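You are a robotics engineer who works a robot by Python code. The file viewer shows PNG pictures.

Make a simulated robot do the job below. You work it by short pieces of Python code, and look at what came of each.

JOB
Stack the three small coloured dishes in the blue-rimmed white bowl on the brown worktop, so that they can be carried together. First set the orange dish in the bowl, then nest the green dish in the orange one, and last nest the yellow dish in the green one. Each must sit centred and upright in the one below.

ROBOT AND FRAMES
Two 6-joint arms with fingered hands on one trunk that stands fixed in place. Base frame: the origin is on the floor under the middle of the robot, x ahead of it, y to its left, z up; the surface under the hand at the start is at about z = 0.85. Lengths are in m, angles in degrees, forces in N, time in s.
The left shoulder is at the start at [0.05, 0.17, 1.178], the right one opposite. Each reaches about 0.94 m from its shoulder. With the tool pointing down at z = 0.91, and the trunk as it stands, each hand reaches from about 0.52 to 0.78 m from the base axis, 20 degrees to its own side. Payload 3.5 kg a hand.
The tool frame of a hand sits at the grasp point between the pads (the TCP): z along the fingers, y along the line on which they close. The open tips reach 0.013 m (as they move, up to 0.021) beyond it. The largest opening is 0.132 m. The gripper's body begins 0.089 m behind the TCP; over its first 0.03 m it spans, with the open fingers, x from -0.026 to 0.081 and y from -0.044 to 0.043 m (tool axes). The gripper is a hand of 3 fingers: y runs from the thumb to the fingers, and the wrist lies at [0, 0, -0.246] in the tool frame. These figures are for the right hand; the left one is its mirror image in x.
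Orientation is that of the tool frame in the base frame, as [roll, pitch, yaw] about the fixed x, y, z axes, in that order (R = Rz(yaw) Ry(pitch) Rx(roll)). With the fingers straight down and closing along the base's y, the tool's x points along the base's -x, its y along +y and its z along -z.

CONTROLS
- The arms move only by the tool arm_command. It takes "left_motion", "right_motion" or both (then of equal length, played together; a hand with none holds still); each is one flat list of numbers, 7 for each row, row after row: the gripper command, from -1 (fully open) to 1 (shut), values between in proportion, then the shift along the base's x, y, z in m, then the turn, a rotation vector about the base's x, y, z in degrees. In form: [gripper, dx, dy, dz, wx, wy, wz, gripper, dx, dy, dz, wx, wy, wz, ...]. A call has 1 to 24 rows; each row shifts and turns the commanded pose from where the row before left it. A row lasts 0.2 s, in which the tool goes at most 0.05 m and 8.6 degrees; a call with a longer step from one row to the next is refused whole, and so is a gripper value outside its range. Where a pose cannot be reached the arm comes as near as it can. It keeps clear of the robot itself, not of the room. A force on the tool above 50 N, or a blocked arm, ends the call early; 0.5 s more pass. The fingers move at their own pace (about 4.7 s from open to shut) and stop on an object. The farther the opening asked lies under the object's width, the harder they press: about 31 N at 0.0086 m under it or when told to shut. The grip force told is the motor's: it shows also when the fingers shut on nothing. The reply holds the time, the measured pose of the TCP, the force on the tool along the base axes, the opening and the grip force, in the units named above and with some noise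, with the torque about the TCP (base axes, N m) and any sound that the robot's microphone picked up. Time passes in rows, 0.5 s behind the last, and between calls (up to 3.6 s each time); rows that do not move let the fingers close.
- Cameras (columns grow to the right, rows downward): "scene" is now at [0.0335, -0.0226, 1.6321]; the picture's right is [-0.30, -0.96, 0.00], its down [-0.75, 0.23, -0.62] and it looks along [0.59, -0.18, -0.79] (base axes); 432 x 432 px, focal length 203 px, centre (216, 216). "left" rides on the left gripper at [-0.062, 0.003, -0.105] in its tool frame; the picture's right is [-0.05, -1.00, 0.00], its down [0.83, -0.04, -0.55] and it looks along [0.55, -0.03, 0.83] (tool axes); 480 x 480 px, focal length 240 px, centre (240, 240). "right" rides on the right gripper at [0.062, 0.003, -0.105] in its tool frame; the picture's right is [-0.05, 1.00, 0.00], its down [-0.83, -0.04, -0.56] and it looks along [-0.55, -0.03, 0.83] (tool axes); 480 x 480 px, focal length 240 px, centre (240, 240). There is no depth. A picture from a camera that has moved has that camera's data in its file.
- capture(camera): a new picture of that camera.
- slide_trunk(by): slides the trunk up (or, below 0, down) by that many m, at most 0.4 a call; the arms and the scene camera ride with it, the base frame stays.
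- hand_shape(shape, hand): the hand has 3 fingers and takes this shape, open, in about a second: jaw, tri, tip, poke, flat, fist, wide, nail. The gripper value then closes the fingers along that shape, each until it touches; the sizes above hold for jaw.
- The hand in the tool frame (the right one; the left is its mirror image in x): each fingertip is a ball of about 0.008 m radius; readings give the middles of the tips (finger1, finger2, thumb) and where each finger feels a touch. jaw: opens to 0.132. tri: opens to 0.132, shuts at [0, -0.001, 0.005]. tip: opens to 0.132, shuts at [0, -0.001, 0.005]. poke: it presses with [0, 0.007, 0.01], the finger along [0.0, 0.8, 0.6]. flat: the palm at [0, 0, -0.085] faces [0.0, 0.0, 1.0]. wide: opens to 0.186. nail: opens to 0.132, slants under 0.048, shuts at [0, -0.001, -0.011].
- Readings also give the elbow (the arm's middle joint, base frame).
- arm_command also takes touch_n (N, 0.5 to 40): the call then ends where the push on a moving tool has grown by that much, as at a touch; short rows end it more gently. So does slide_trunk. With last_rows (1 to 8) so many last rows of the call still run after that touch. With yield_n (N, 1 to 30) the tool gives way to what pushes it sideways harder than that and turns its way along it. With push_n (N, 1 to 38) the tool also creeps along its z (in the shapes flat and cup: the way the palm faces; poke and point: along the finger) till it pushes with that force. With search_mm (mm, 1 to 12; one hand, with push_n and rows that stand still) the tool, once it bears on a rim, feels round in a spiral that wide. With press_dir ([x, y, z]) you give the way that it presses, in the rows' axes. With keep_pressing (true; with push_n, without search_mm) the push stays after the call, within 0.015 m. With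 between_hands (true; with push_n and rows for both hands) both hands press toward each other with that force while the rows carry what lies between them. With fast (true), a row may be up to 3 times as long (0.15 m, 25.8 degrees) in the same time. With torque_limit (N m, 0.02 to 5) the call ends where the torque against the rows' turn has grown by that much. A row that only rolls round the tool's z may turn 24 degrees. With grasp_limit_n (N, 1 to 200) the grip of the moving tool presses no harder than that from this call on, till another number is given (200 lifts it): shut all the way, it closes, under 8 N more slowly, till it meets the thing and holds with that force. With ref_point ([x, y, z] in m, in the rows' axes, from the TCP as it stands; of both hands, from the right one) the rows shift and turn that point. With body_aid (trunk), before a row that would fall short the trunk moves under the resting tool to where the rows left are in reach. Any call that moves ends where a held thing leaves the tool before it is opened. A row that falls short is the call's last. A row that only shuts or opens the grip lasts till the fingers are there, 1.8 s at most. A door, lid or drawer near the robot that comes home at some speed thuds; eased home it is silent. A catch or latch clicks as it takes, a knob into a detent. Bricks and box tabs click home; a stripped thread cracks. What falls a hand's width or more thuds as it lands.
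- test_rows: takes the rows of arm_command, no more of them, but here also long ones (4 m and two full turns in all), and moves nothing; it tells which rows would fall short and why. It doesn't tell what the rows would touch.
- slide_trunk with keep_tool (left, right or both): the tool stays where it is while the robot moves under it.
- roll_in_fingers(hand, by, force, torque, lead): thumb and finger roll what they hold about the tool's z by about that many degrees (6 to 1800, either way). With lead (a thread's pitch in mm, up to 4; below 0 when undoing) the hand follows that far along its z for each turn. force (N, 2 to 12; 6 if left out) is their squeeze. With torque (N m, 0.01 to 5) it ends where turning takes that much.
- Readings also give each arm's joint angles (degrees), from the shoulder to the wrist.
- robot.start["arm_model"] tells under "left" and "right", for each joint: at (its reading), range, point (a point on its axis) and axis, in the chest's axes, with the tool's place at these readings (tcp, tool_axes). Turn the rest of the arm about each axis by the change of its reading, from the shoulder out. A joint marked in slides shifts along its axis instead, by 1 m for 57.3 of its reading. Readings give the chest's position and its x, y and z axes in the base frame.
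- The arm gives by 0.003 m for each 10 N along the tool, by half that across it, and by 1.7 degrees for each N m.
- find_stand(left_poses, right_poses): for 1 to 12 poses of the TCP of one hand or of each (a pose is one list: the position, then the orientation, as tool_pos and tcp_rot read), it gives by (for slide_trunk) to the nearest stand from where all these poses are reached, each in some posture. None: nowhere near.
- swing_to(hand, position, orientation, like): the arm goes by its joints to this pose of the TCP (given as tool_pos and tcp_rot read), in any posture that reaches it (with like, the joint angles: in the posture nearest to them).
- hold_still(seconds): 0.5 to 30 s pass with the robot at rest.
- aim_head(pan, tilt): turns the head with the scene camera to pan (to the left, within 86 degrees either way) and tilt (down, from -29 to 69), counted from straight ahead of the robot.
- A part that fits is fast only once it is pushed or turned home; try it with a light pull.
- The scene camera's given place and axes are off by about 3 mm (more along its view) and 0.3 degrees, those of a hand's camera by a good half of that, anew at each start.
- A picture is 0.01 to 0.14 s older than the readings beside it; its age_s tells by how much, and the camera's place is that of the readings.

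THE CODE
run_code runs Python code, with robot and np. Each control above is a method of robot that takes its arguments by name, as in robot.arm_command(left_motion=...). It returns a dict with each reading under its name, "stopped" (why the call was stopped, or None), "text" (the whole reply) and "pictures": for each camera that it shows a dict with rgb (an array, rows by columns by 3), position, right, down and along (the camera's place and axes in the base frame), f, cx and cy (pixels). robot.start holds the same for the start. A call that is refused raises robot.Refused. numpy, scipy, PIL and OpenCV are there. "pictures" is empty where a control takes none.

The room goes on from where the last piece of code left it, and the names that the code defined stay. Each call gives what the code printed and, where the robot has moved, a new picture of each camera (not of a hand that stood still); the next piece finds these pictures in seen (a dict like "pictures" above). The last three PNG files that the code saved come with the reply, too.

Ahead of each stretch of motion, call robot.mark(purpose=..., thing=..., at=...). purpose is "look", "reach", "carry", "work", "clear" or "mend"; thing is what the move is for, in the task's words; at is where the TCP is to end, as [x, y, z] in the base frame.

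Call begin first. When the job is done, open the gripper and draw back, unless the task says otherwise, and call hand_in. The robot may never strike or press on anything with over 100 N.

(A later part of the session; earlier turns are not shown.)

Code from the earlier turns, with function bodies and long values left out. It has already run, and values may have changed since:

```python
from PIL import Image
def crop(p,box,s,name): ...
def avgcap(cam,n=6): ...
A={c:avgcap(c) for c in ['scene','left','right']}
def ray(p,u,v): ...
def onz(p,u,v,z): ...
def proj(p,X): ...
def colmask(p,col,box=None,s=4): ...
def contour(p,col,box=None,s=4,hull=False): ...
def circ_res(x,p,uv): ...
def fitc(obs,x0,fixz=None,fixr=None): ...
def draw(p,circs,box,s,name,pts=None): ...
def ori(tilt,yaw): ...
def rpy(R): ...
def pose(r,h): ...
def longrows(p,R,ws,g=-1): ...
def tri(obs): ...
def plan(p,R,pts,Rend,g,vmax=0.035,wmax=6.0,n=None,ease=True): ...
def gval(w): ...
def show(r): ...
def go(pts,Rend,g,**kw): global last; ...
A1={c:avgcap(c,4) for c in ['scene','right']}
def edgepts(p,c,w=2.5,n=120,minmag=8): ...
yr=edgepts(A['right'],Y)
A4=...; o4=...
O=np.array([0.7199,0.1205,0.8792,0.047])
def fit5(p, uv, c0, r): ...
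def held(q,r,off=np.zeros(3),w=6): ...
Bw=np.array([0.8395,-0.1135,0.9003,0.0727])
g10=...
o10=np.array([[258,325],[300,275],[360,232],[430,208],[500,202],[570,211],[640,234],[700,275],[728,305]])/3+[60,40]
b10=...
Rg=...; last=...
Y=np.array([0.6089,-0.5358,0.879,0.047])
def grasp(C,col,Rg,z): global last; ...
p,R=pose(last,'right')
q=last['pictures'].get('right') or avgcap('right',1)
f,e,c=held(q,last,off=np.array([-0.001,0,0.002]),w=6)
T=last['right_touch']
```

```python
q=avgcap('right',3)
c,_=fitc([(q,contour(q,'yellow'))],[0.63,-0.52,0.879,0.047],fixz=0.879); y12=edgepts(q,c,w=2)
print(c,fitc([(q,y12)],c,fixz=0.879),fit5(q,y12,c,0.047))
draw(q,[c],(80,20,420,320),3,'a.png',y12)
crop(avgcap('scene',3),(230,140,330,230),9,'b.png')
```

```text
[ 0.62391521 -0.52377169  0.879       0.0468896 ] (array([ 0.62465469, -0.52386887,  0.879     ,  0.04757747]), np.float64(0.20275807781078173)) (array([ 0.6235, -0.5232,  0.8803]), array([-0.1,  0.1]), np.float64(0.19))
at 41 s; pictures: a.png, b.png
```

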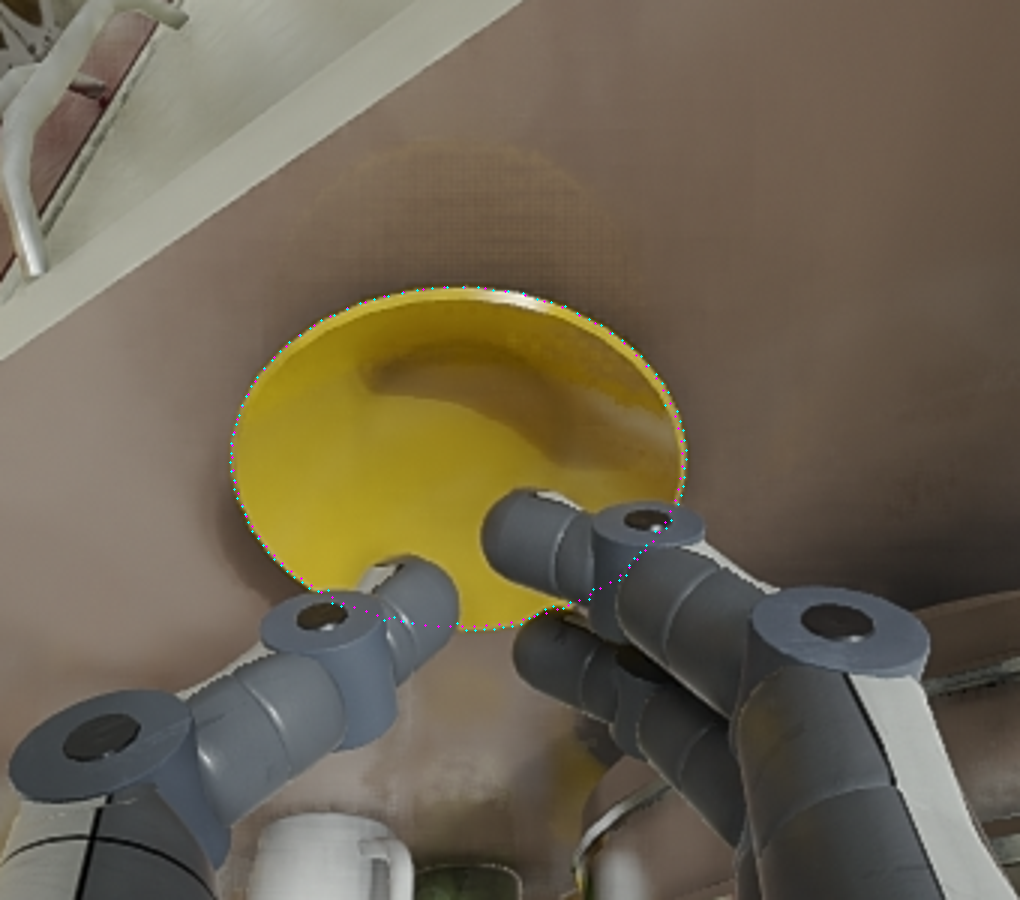

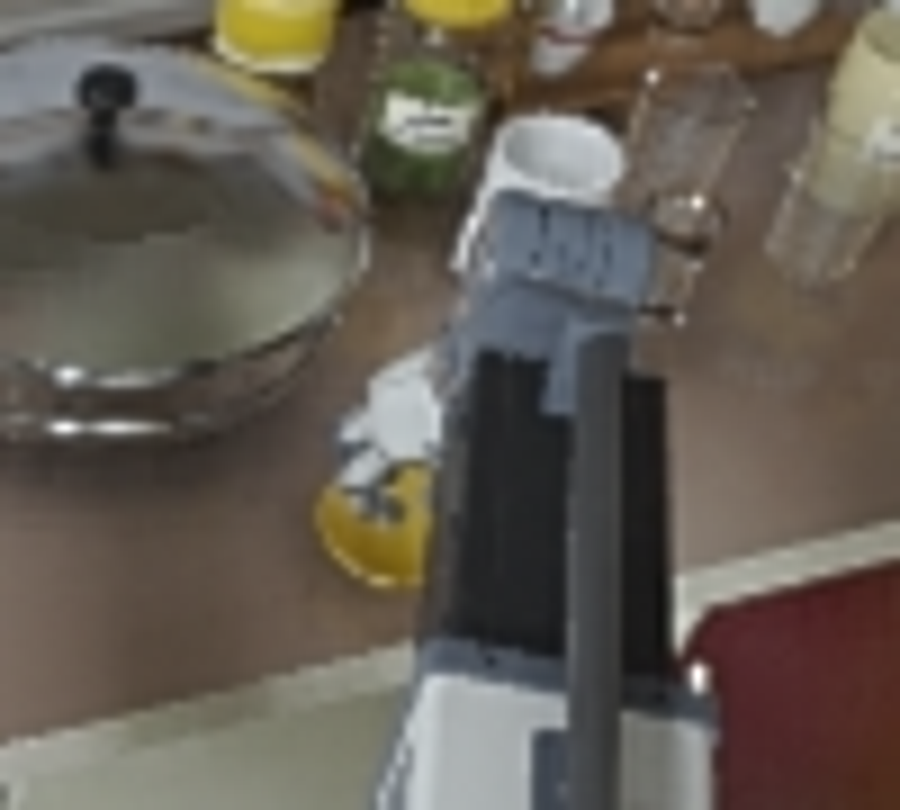

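```python
Y=np.array([0.6247,-0.5238,0.879,0.047])
robot.mark(purpose='mend',thing='yellow dish',at=[float(Y[0]),float(Y[1]),0.8755])
Rg=ori(23.2,-25)
go([[Y[0],Y[1],0.905]],Rg,gval(0.114),n=10)
if last['right_width']>0.108:
    grasp(Y,'yellow',Rg,0.8752)
```

```text
time: 44.2
right_tool_pos: [0.6251, -0.5229, 0.9049]
right_tcp_rot: [179.9, 23.3, 154.9]
right_ft_force: [0.2, -0.8, -0.2]
right_torque: [0.01, 0.0, -0.01]
right_width: 0.1132
right_gripper_force: 0.0
right_shape: jaw
right_fingertips: [[0.0121, 0.065, 0.0043], [-0.0115, 0.0646, 0.0052], [-0.0001, -0.0658, 0.004]]
right_joint angles: [32.6, 85.5, 0.0, 9.1, 3.3, -62.3, -98.3]
right_elbow: [0.4532, -0.4282, 1.1405]
right joints allow a turn about the tool's z of: [270.0, -70.0]
trunk travel left (down, up): [-0.663, 0.047]
chest position: [0.0005, -0.0014, 1.1772]
time: 45.6
right_tool_pos: [0.6236, -0.5248, 0.8766]
right_tcp_rot: [179.9, 23.4, 154.9]
right_ft_force: [-0.3, 0.2, -0.2]
right_torque: [-0.02, -0.01, -0.01]
right_width: 0.1132
right_gripper_force: 0.1
right_shape: jaw
right_fingertips: [[0.0121, 0.065, 0.0043], [-0.0115, 0.0646, 0.0052], [-0.0001, -0.0658, 0.004]]
right_joint angles: [32.8, 82.6, 0.0, 9.3, 3.5, -59.4, -98.7]
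right_elbow: [0.4537, -0.4298, 1.1186]
right joints allow a turn about the tool's z of: [270.0, -70.0]
trunk travel left (down, up): [-0.663, 0.047]
chest position: [0.0005, -0.0014, 1.1772]
seen [ 0.62464744 -0.52330767  0.879       0.04717628]
time: 48.6
right_tool_pos: [0.6234, -0.5241, 0.8766]
right_tcp_rot: [179.9, 23.3, 154.9]
right_ft_force: [-0.2, -0.1, -0.5]
right_mean force: [0.02, 0.09, -0.03]
right_torque: [-0.02, 0.01, -0.01]
right_width: 0.0724
right_gripper_force: 7.7
right_shape: jaw
right_fingertips: [[0.0119, 0.039, 0.0052], [-0.0122, 0.0443, 0.0051], [-0.0003, -0.05, 0.0038]]
right_touch: [[0.0088, 0.0346, 0.0032], [-0.0118, 0.0421, -0.0042], [-0.0009, -0.0438, -0.0028]]
right_joint angles: [32.7, 82.6, 0.0, 9.3, 3.4, -59.4, -98.6]
right_elbow: [0.4521, -0.4279, 1.1159]
right joints allow a turn about the tool's z of: [270.0, -70.0]
trunk travel left (down, up): [-0.663, 0.047]
chest position: [0.0005, -0.0015, 1.1772]
(array([ 0.624 , -0.5241,  0.8778]), array([-2. ,  1.5]), np.float64(1.76))
at 49 s; pictures: scene, right, a.png
```

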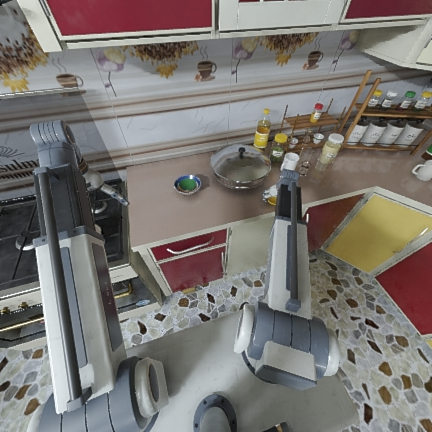

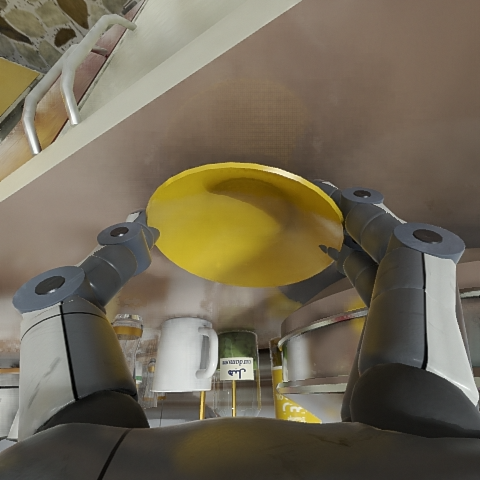

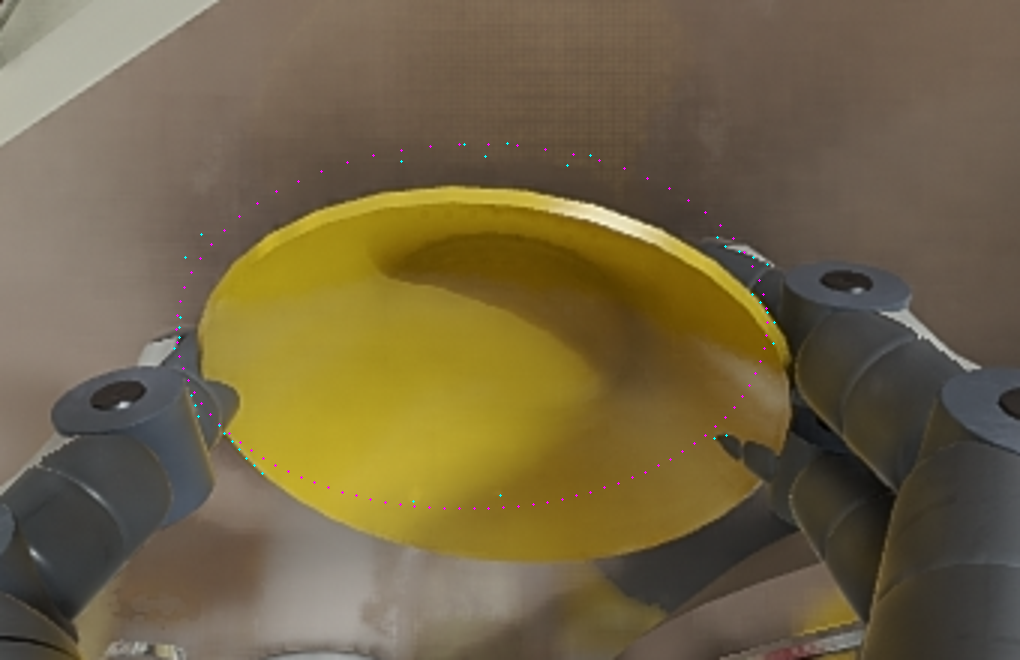

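```python
q=avgcap('right',3)
yy=np.array([[198,340],[215,290],[260,243],[320,210],[390,190],[450,185],[530,191],[610,209],[690,244],[750,291],[785,345],[788,410],[755,490],[700,528],[630,552],[540,562],[450,556],[360,532],[290,493],[240,445]])/3+[80,100]
f=fit5(q,yy,[0.624,-0.524,0.885],0.047);print(f)
p,R=pose(last,'right')
n=np.r_[np.tan(np.radians(f[1])),1];n/=np.linalg.norm(n)
print('centre in tool',R.T@(f[0]-p),'normal in tool',R.T@n)
for nm,arr in (('tip',last['right_fingertips']),('touch',last['right_touch'])):
    for t in arr:
        d=p+R@np.array(t)-f[0];h=d@n;print(nm,'h',round(h,4),'r',round(np.linalg.norm(d-h*n),4))
draw(q,[],(80,100,420,320),3,'a.png',yy)
```

```text
(array([ 0.6263, -0.5231,  0.8846]), array([-7.2, -4.6]), np.float64(0.24))
centre in tool [-0.00518674  0.00214705 -0.00647286] normal in tool [-0.31827208 -0.12341401 -0.93993184]
tip h -0.021 r 0.0367
tip h -0.0138 r 0.0421
tip h -0.0048 r 0.0532
touch h -0.0175 r 0.0322
touch h -0.005 r 0.0403
touch h 0.0009 r 0.0463
at 49 s; pictures: a.png
```

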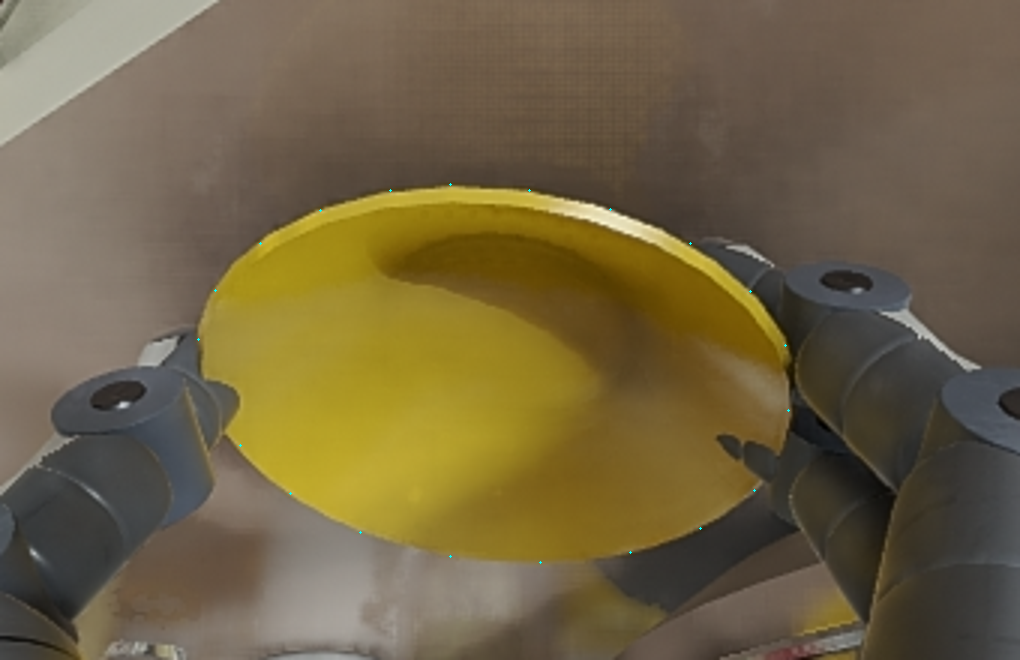

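```python
def camrel(q,X): 
    d=np.array(X)-q['position']; return np.array([d@q['right'],d@q['down'],d@q['along']])
def outer(q,col):
    c,_=fitc([(q,contour(q,col))],np.r_[np.array(q['position'])+0.12*np.array(q['along']),0.047],fixr=0.047)
    e=edgepts(q,c,w=2); c,_=fitc([(q,e)],c,fixr=0.047); return c,e
cO,_=fitc([(A4['right'],o4)],O,fixr=0.047); ref=camrel(A4['right'],cO[:3]); print('ref',ref,cO)
robot.mark(purpose='mend',thing='yellow dish',at=[0.6245,-0.5238,0.8785])
g=gval(0.104)
last=robot.arm_command(right_motion=[g,0,0,0,0,0,0, g,0.0004,0.0003,0.001,0,0,0, g,0.0004,0.0002,0.0008,0,0,0]); show(last)
def err():
    q=avgcap('right',3); c,e=outer(q,'yellow'); d=camrel(q,c[:3])-ref
    E=d[0]*q['right']+d[1]*q['down']+d[2]*q['along']; print('dish',c,fit5(q,e,c,0.047),'move by',np.round(E,4))
    draw(q,[c],(80,100,420,320),3,'a.png',o4); return E
E=err()
```

```text
ref [-0.00055198 -0.00673835  0.12025277] [0.72004124 0.12041602 0.87908316 0.047     ]
time: 50.6
right_tool_pos: [0.6251, -0.5243, 0.8776]
right_tcp_rot: [179.9, 23.3, 154.9]
right_ft_force: [0.0, -0.2, -0.7]
right_torque: [-0.02, -0.02, 0.01]
right_width: 0.1035
right_gripper_force: 0.1
right_shape: jaw
right_fingertips: [[0.012, 0.0599, 0.0047], [-0.0122, 0.0594, 0.0052], [-0.0001, -0.0604, 0.0042]]
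right_joint angles: [32.6, 82.8, 0.0, 9.3, 3.4, -59.6, -98.5]
right_elbow: [0.4539, -0.429, 1.1179]
right joints allow a turn about the tool's z of: [270.0, -70.0]
trunk travel left (down, up): [-0.663, 0.047]
chest position: [0.0005, -0.0014, 1.1772]
dish [ 0.62931662 -0.51834646  0.87912017  0.047     ] (array([ 0.6296, -0.5185,  0.8789]), array([-0.3,  0.3]), np.float64(0.2)) move by [0.006  0.0032 0.0004]
at 51 s; pictures: scene, right, a.png
```

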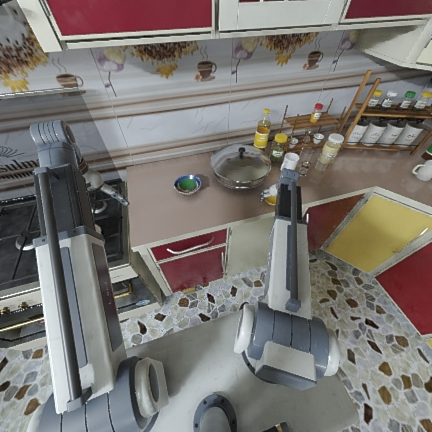

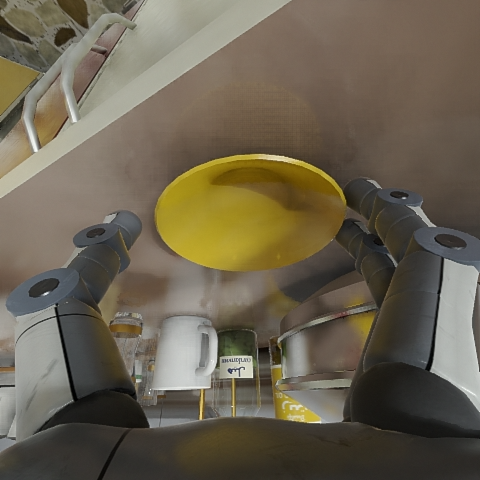

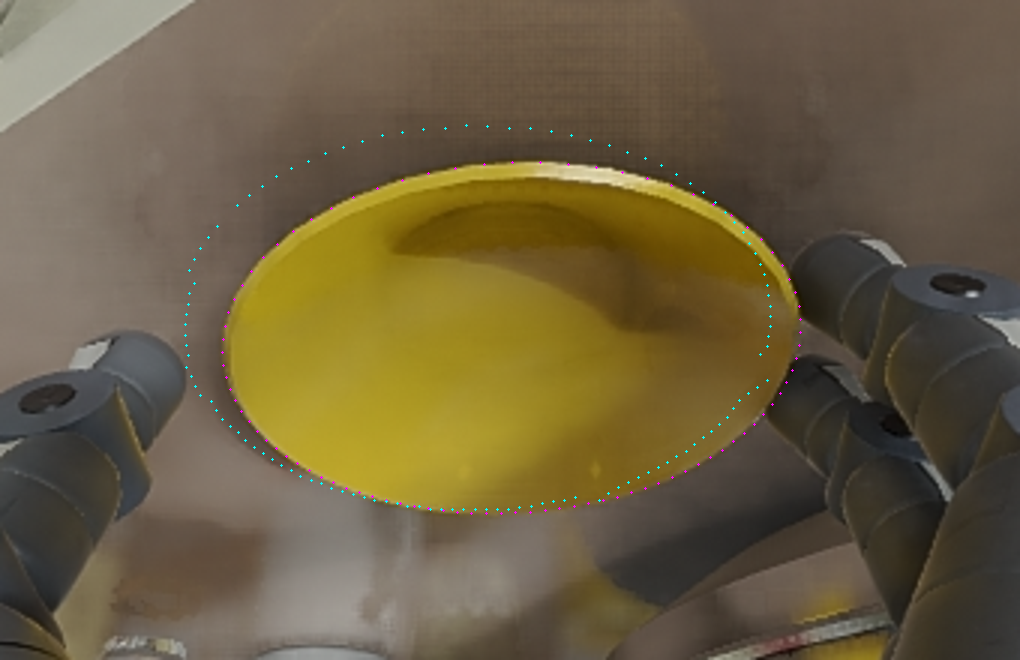

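```python
p,R=pose(last,'right')
robot.mark(purpose='mend',thing='yellow dish',at=[float(x) for x in p+E])
h=[float(x) for x in E/2]
last=robot.arm_command(right_motion=([g]+h+[0,0,0])*2); show(last)
E=err()
if np.hypot(E[0],E[1])<0.002 and abs(E[2])<0.0007:
    last=robot.arm_command(right_motion=[1,0,0,0,0,0,0],grasp_limit_n=6); show(last)
    E=err()
```

```text
time: 51.3
right_tool_pos: [0.6318, -0.5206, 0.8793]
right_tcp_rot: [179.9, 23.3, 154.9]
right_ft_force: [0.0, 0.1, -0.7]
right_torque: [0.02, 0.02, 0.01]
right_width: 0.1035
right_gripper_force: 0.0
right_shape: jaw
right_fingertips: [[0.012, 0.0599, 0.0047], [-0.0122, 0.0594, 0.0052], [-0.0001, -0.0604, 0.0042]]
right_joint angles: [32.0, 82.9, 0.0, 9.5, 3.1, -59.7, -97.9]
right_elbow: [0.4587, -0.4256, 1.1201]
right joints allow a turn about the tool's z of: [270.0, -70.0]
trunk travel left (down, up): [-0.663, 0.047]
chest position: [0.0005, -0.0014, 1.1772]
dish [ 0.62849448 -0.51924055  0.87984521  0.047     ] (array([ 0.6287, -0.5193,  0.8797]), array([-0.2,  0.3]), np.float64(0.18)) move by [-0.0004  0.     -0.0006]
time: 53.0
right_tool_pos: [0.6315, -0.521, 0.8791]
right_tcp_rot: [179.9, 23.4, 154.9]
right_ft_force: [0.4, 0.1, -0.4]
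right_mean force: [0.13, 0.14, -0.08]
right_torque: [-0.02, -0.02, 0.01]
right_width: 0.0827
right_gripper_force: 6.2
right_shape: jaw
right_fingertips: [[0.0123, 0.0478, 0.0051], [-0.0118, 0.0495, 0.0053], [-0.0006, -0.0528, 0.0041]]
right_touch: [[0.0078, 0.0446, -0.0024], [-0.0103, 0.0442, 0.0036], [-0.0001, -0.0463, 0.0007]]
right_joint angles: [32.1, 82.9, 0.0, 9.5, 3.1, -59.7, -97.9]
right_elbow: [0.4589, -0.4264, 1.1164]
right joints allow a turn about the tool's z of: [270.0, -70.0]
trunk travel left (down, up): [-0.663, 0.047]
chest position: [0.0005, -0.0015, 1.1772]
dish [ 0.62904303 -0.51978973  0.87968429  0.047     ] (array([ 0.6288, -0.5197,  0.8799]), array([ 0.2, -0.3]), np.float64(0.2)) move by [ 0.0005 -0.0002 -0.0005]
at 53 s; pictures: scene, right, a.png
```

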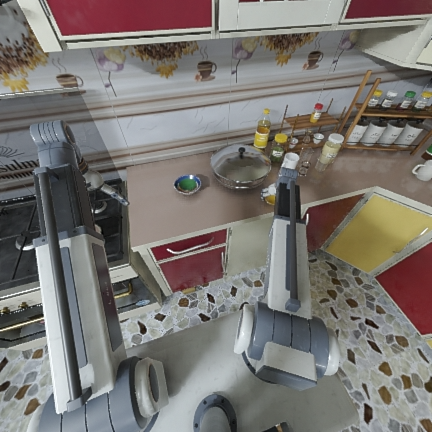

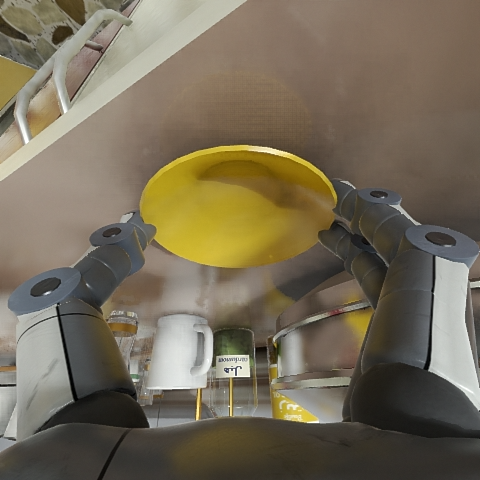

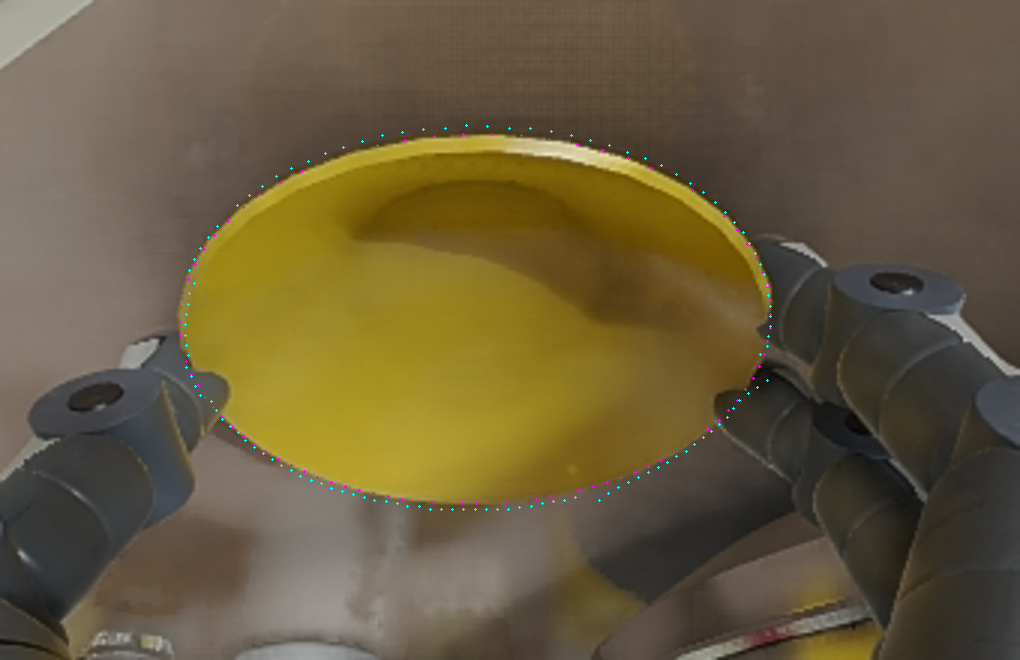

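```python
robot.mark(purpose='carry',thing='yellow dish',at=[0.840,-0.118,0.908])
p,R=pose(last,'right')
go([p+[0,0.001,0.012],p+[-0.002,0.01,0.022]],R,1,n=4)
E=err()
ok=np.linalg.norm(E)<0.0022 and last['right_width']>0.079 and not last['stopped']
if ok:
    Rp=ori(23.8,4)
    go([[0.622,-0.45,0.908],[0.64,-0.33,0.916],[0.705,-0.205,0.945],[0.775,-0.14,0.953],[0.839,-0.118,0.948]],Rp,1,vmax=0.028)
    q=avgcap('right',3)
    c,e=outer(q,'yellow');print(c,fit5(q,e,c,0.047))
    draw(q,[c,[0.8405,-0.1183,0.8945,0.047]],(80,0,420,290),3,'a.png',e)
```

```text
time: 54.1
right_tool_pos: [0.6301, -0.5113, 0.9013]
right_tcp_rot: [179.9, 23.4, 154.7]
right_ft_force: [-0.6, -0.5, -0.6]
right_torque: [-0.01, -0.01, 0.0]
right_width: 0.0824
right_gripper_force: 6.3
right_shape: jaw
right_fingertips: [[0.0117, 0.048, 0.0051], [-0.0118, 0.0495, 0.0053], [-0.0006, -0.0528, 0.0041]]
right_touch: [[0.0083, 0.0449, -0.0011], [-0.0104, 0.0447, 0.0046], [-0.0003, -0.046, 0.001]]
right_joint angles: [31.3, 85.1, 0.0, 9.0, 2.7, -61.8, -96.9]
right_elbow: [0.4569, -0.4164, 1.1342]
right joints allow a turn about the tool's z of: [270.0, -70.0]
trunk travel left (down, up): [-0.663, 0.047]
chest position: [0.0005, -0.0014, 1.1772]
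dish [ 0.62966845 -0.51150084  0.8994311   0.047     ] (array([ 0.6285, -0.5103,  0.9009]), array([ 0.8, -0.8]), np.float64(0.21)) move by [ 0.0017 -0.0015 -0.0019]
at 54 s; pictures: scene, right, a.png
```

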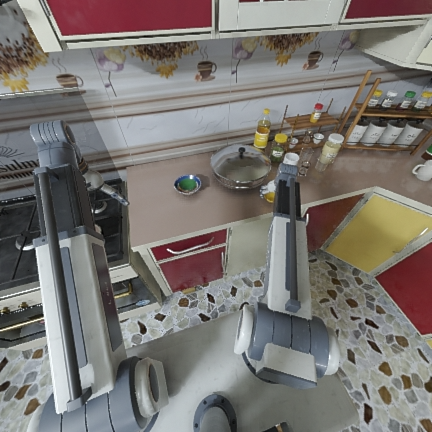

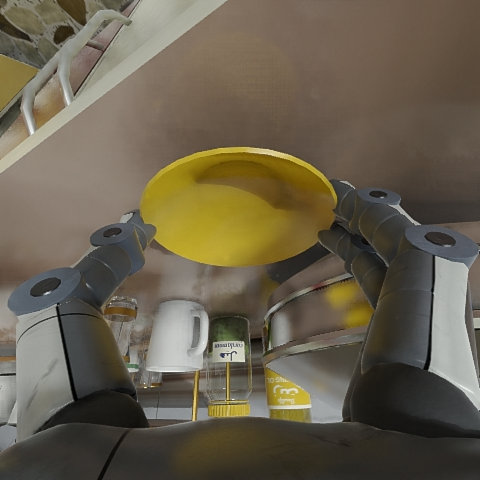

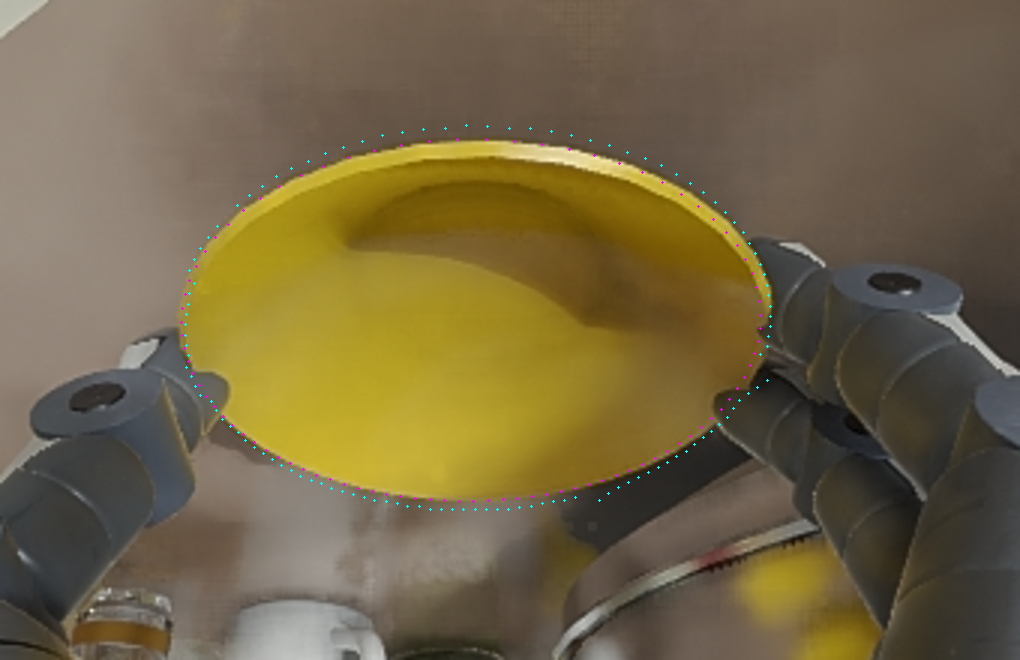

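```python
def edges_v(q):
    im=np.asarray(q['rgb']).astype(float)[:,232:248].mean(1); s=(im[:,1]-im[:,2])
    out=[]
    for a,b in ((138,158),(255,275)):
        d=np.abs(np.diff(s[a:b]))**2; i=d.argmax(); j=np.arange(max(0,i-2),min(len(d),i+3)); out.append(round(a+1+(d[j]*j).sum()/d[j].sum(),2))
    return out
print(edges_v(last['pictures']['right']) if last['pictures'] else None, edges_v(avgcap('right',3)))
last=robot.hold_still(seconds=1.0); show(last)
print(edges_v(avgcap('right',3)))
```

```text
None [np.float64(147.01), np.float64(266.69)]
time: 55.1
right_tool_pos: [0.6303, -0.5115, 0.9011]
right_tcp_rot: [-180.0, 23.3, 154.8]
right_ft_force: [0.5, 1.2, -1.1]
right_mean force: [0.07, -0.28, -0.74]
right_torque: [0.0, 0.07, -0.01]
right_width: 0.0824
right_gripper_force: 6.0
right_shape: jaw
right_fingertips: [[0.0117, 0.048, 0.0051], [-0.0118, 0.0495, 0.0053], [-0.0006, -0.0528, 0.0041]]
right_touch: [[0.0086, 0.0455, -0.0009], [-0.0107, 0.0438, 0.0057], [-0.0009, -0.0456, 0.0007]]
right_joint angles: [31.4, 85.1, 0.0, 9.0, 2.7, -61.8, -96.9]
right_elbow: [0.4569, -0.4164, 1.1342]
trunk travel left (down, up): [-0.663, 0.047]
chest position: [0.0006, -0.0015, 1.1772]
[np.float64(147.0), np.float64(266.7)]
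at 55 s; pictures: scene
```

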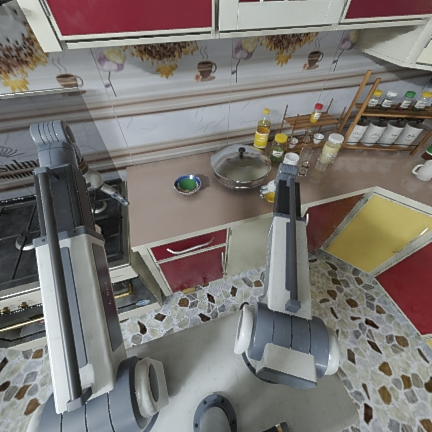

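```python
robot.mark(purpose='carry',thing='yellow dish',at=[0.840,-0.118,0.908])
Rp=ori(24.4,4)
go([[0.622,-0.45,0.908],[0.64,-0.33,0.916],[0.705,-0.205,0.945],[0.775,-0.14,0.952],[0.839,-0.118,0.946]],Rp,1,vmax=0.026)
q=avgcap('right',3);print(edges_v(q))
c,e=outer(q,'yellow');print(c,fit5(q,e,c,0.047))
draw(q,[c,[0.8405,-0.1183,0.8945,0.047]],(80,0,420,290),3,'a.png',e)
```

```text
time: 59.9
right_tool_pos: [0.8368, -0.1147, 0.9442]
right_tcp_rot: [180.0, 24.2, -176.1]
right_ft_force: [0.4, -0.7, -0.9]
right_torque: [0.0, -0.02, -0.01]
right_width: 0.0824
right_gripper_force: 5.4
right_shape: jaw
right_fingertips: [[0.0117, 0.048, 0.0051], [-0.0118, 0.0495, 0.0053], [-0.0006, -0.0528, 0.0041]]
right_touch: [[0.0077, 0.0447, -0.0019], [-0.0108, 0.0437, 0.0049], [-0.0009, -0.0461, 0.0013]]
right_joint angles: [-4.0, 89.4, 0.0, 15.3, 0.0, -65.1, -90.1]
right_elbow: [0.6343, -0.1307, 1.1727]
right joints allow a turn about the tool's z of: [260.0, -80.0]
trunk travel left (down, up): [-0.663, 0.047]
chest position: [0.0008, -0.0009, 1.1772]
[np.float64(147.26), np.float64(266.4)]
[ 0.83717235 -0.11386042  0.94502144  0.047     ] (array([ 0.837 , -0.1141,  0.9451]), array([ 0. , -0.4]), np.float64(0.3))
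at 60 s; pictures: scene, right, a.png
```

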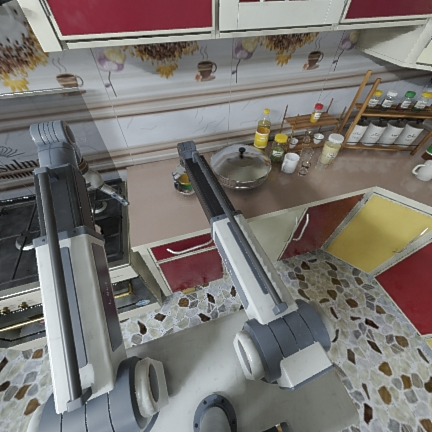

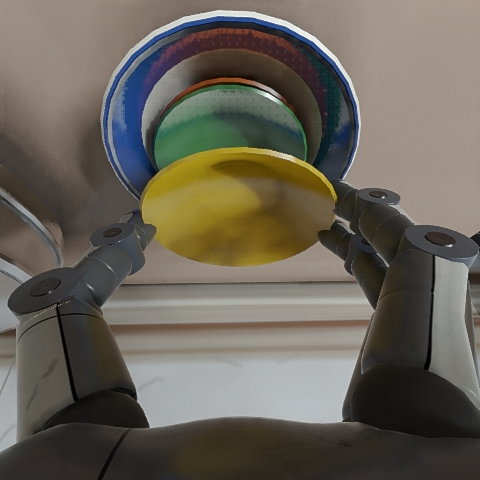

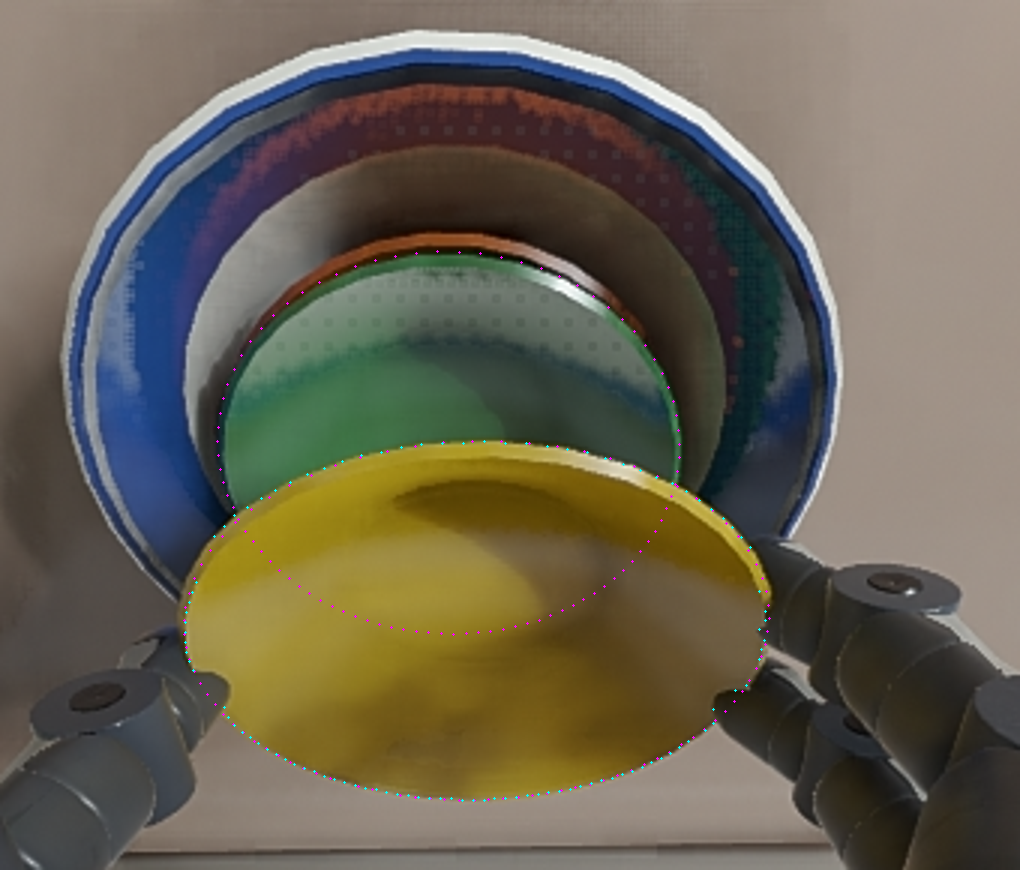

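```python
p,R=pose(last,'right')
tgt=[float(p[0]+0.003),float(p[1]-0.004),0.911]
robot.mark(purpose='carry',thing='yellow dish',at=tgt)
ye=e.copy()
go([[tgt[0],tgt[1],0.928],tgt],R,1,vmax=0.008,touch_n=2.5)
q=avgcap('right',3);print(edges_v(q))
f=fit5(q,ye,tgt,0.047);print(f)
draw(q,[[f[0][0],f[0][1],0.8945,0.047]],(60,30,420,290),3,'a.png',ye)
```

```text
time: 61.9
right_tool_pos: [0.8417, -0.1208, 0.9134]
right_tcp_rot: [-179.5, 24.2, -175.8]
right_ft_force: [-0.5, -0.4, -0.6]
right_torque: [-0.01, -0.01, 0.0]
right_width: 0.0824
right_gripper_force: 6.4
right_shape: jaw
right_fingertips: [[0.0117, 0.048, 0.0051], [-0.0118, 0.0495, 0.0053], [-0.0006, -0.0528, 0.0041]]
right_touch: [[0.008, 0.0445, -0.0007], [-0.0104, 0.0429, 0.0048], [-0.0003, -0.0469, 0.0008]]
right_joint angles: [-3.7, 86.8, 0.0, 15.6, -0.3, -62.6, -90.4]
right_elbow: [0.6408, -0.1331, 1.1426]
right joints allow a turn about the tool's z of: [260.0, -80.0]
trunk travel left (down, up): [-0.663, 0.047]
chest position: [0.0009, -0.0009, 1.1772]
[np.float64(146.98), np.float64(266.35)]
(array([ 0.8411, -0.1199,  0.9133]), array([-0. ,  0.2]), np.float64(0.3))
at 62 s; pictures: scene, right, a.png
```

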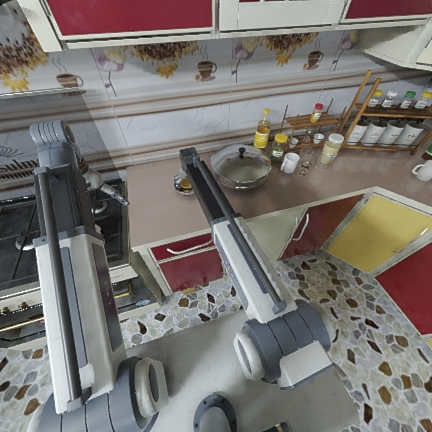

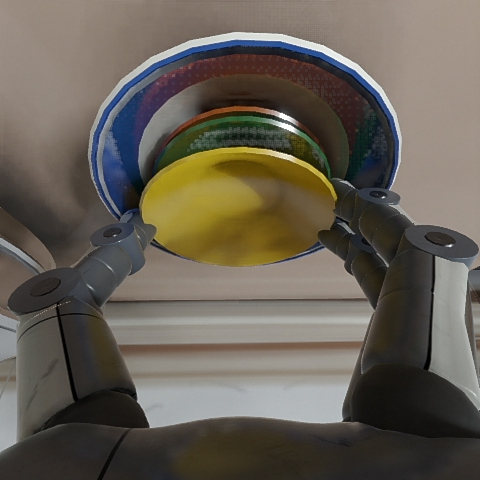

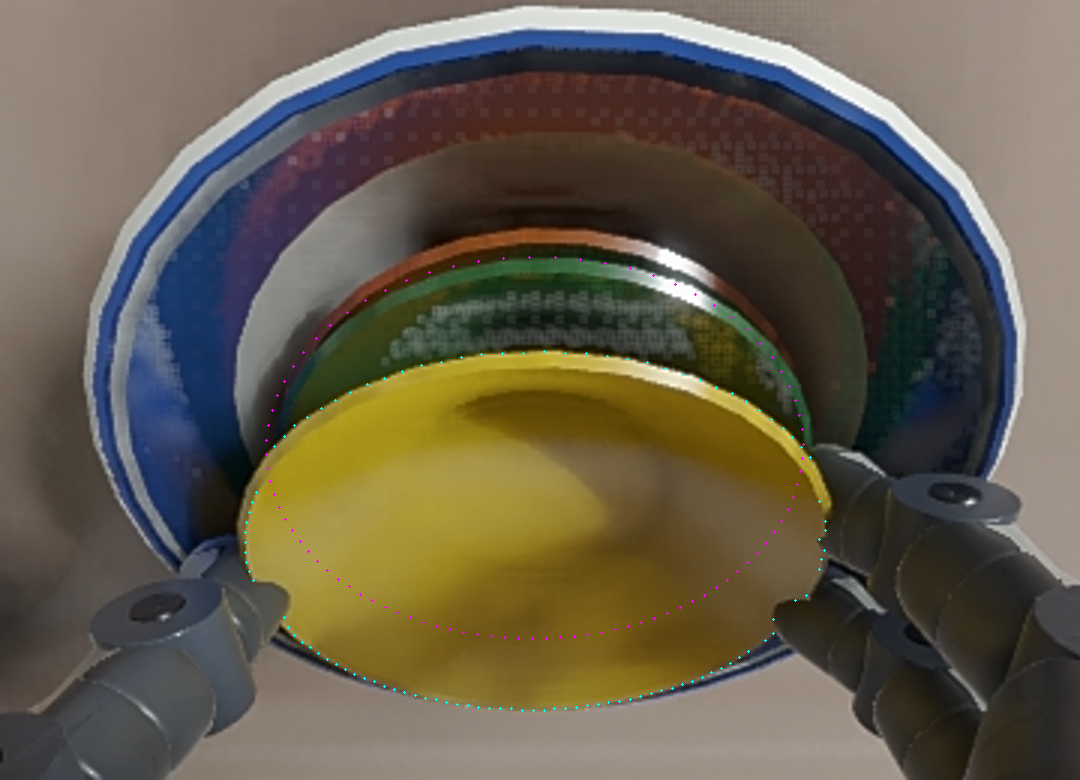

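```python
p,R=pose(last,'right')
robot.mark(purpose='carry',thing='yellow dish',at=[float(p[0]),float(p[1]+0.0018),float(p[2]-0.002)])
g=gval(0.093)
last=robot.arm_command(right_motion=[1,0,0.001,-0.001,0,0,0, 1,0,0.0008,-0.001,0,0,0, g,0,0,0,0,0,0]); show(last)
q=avgcap('right',3)
c,e=outer(q,'yellow');print(c,fit5(q,e,c,0.047))
draw(q,[c,[c[0],c[1],0.8945,0.047],[c[0],c[1],0.8875,0.047],[c[0],c[1],0.9003,0.0727]],(60,30,420,290),3,'a.png')
```

```text
time: 63.7
right_tool_pos: [0.8419, -0.1183, 0.9097]
right_tcp_rot: [-179.5, 24.2, -175.7]
right_ft_force: [0.3, 1.7, 1.5]
right_torque: [-0.01, -0.01, 0.02]
right_width: 0.092
right_gripper_force: 0.1
right_shape: jaw
right_fingertips: [[0.0122, 0.0527, 0.005], [-0.0121, 0.055, 0.0051], [0.0002, -0.0583, 0.0035]]
right_touch: [-, -, [0.0042, -0.0628, 0.012]]
right_joint angles: [-3.9, 86.6, 0.0, 15.6, -0.4, -62.4, -90.2]
right_elbow: [0.6433, -0.1297, 1.1418]
right joints allow a turn about the tool's z of: [260.0, -80.0]
trunk travel left (down, up): [-0.663, 0.047]
chest position: [0.0013, 0.0009, 1.1771]
[ 0.86786097 -0.11428607  0.88838842  0.047     ] (array([ 0.8641, -0.1151,  0.8916]), array([ 1.5, -0.5]), np.float64(0.21))
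at 64 s; pictures: scene, right, a.png
```

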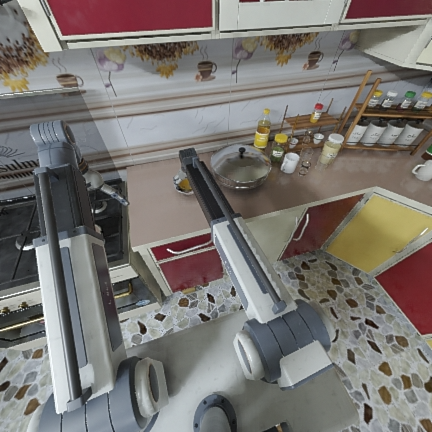

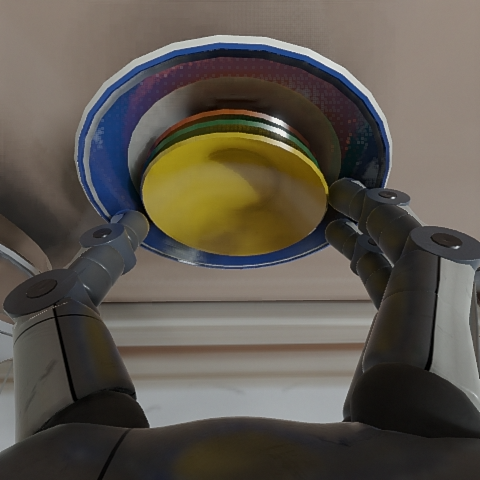

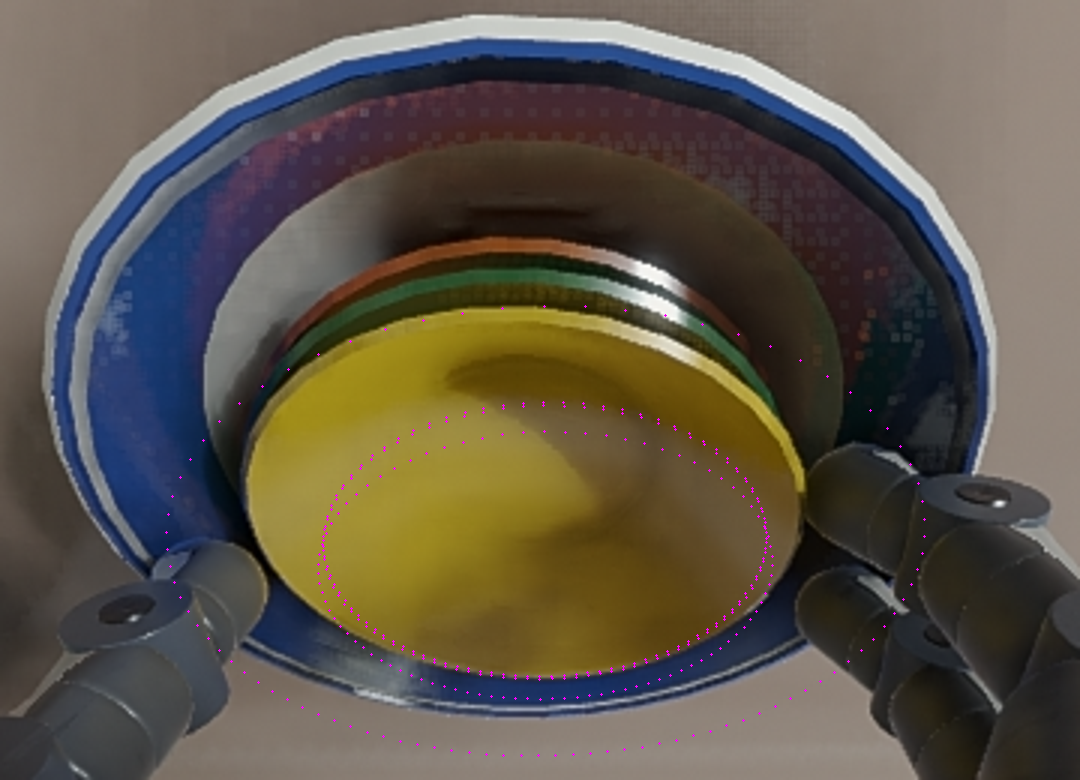

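```python
yy=np.array([[243,490],[258,425],[310,364],[380,326],[450,309],[520,304],[600,312],[680,335],[745,379],[790,435],[805,495],[795,555],[755,610],[690,652],[610,674],[530,679],[440,667],[360,636],[295,590],[256,540]])/3+[60,30]
f=fit5(q,yy,[0.841,-0.119,0.902],0.047);print(f)
if np.hypot(*f[1])<4:
    p,R=pose(last,'right')
    end=[0.73,-0.20,1.03]
    robot.mark(purpose='clear',thing='yellow dish',at=end)
    rows=plan(p,R,[p+[-0.002,0,0.025],[0.805,-0.14,0.98],end],ori(14,4),-1,vmax=0.024)
    rows[0]=rows[7]=gval(0.093)
    last=robot.arm_command(right_motion=rows); show(last)
    F={c:avgcap(c,4) for c in ['right','scene']}
    u=proj(F['right'],f[0]).astype(int); box=(int(u[0])-90,int(u[1])-70,int(u[0])+90,int(u[1])+70);print(box)
    draw(F['right'],[np.r_[f[0],0.047],[f[0][0],f[0][1],0.9003,0.0727]],box,6,'a.png')
    ims=[Image.fromarray(np.asarray(a['scene']['rgb']).astype(np.uint8)).crop((120,95,360,240)).resize((960,580),Image.BICUBIC) for a in (A1,F)]
    W=Image.new('RGB',(960,1160))
    for i,m in enumerate(ims): W.paste(m,(0,580*i))
    W.save('b.png')
```

```text
(array([ 0.8403, -0.1187,  0.9029]), array([-0.3, -2.6]), np.float64(0.27))
time: 66.5
right_tool_pos: [0.73, -0.2004, 1.0312]
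right_tcp_rot: [179.6, 14.1, -176.0]
right_ft_force: [-0.1, 0.6, 0.3]
right_torque: [-0.01, 0.02, 0.01]
right_width: 0.1319
right_gripper_force: 0.1
right_shape: jaw
right_fingertips: [[0.0118, 0.0744, 0.005], [-0.0117, 0.0733, 0.0051], [0.0003, -0.076, 0.0045]]
right_joint angles: [3.4, 98.6, 0.0, 11.8, 2.2, -84.6, -97.4]
right_elbow: [0.5678, -0.2006, 1.2566]
right joints allow a turn about the tool's z of: [270.0, -70.0]
trunk travel left (down, up): [-0.663, 0.047]
chest position: [0.0013, 0.0006, 1.1771]
(212, 148, 392, 288)
at 67 s; pictures: scene, right, a.png, b.png
```

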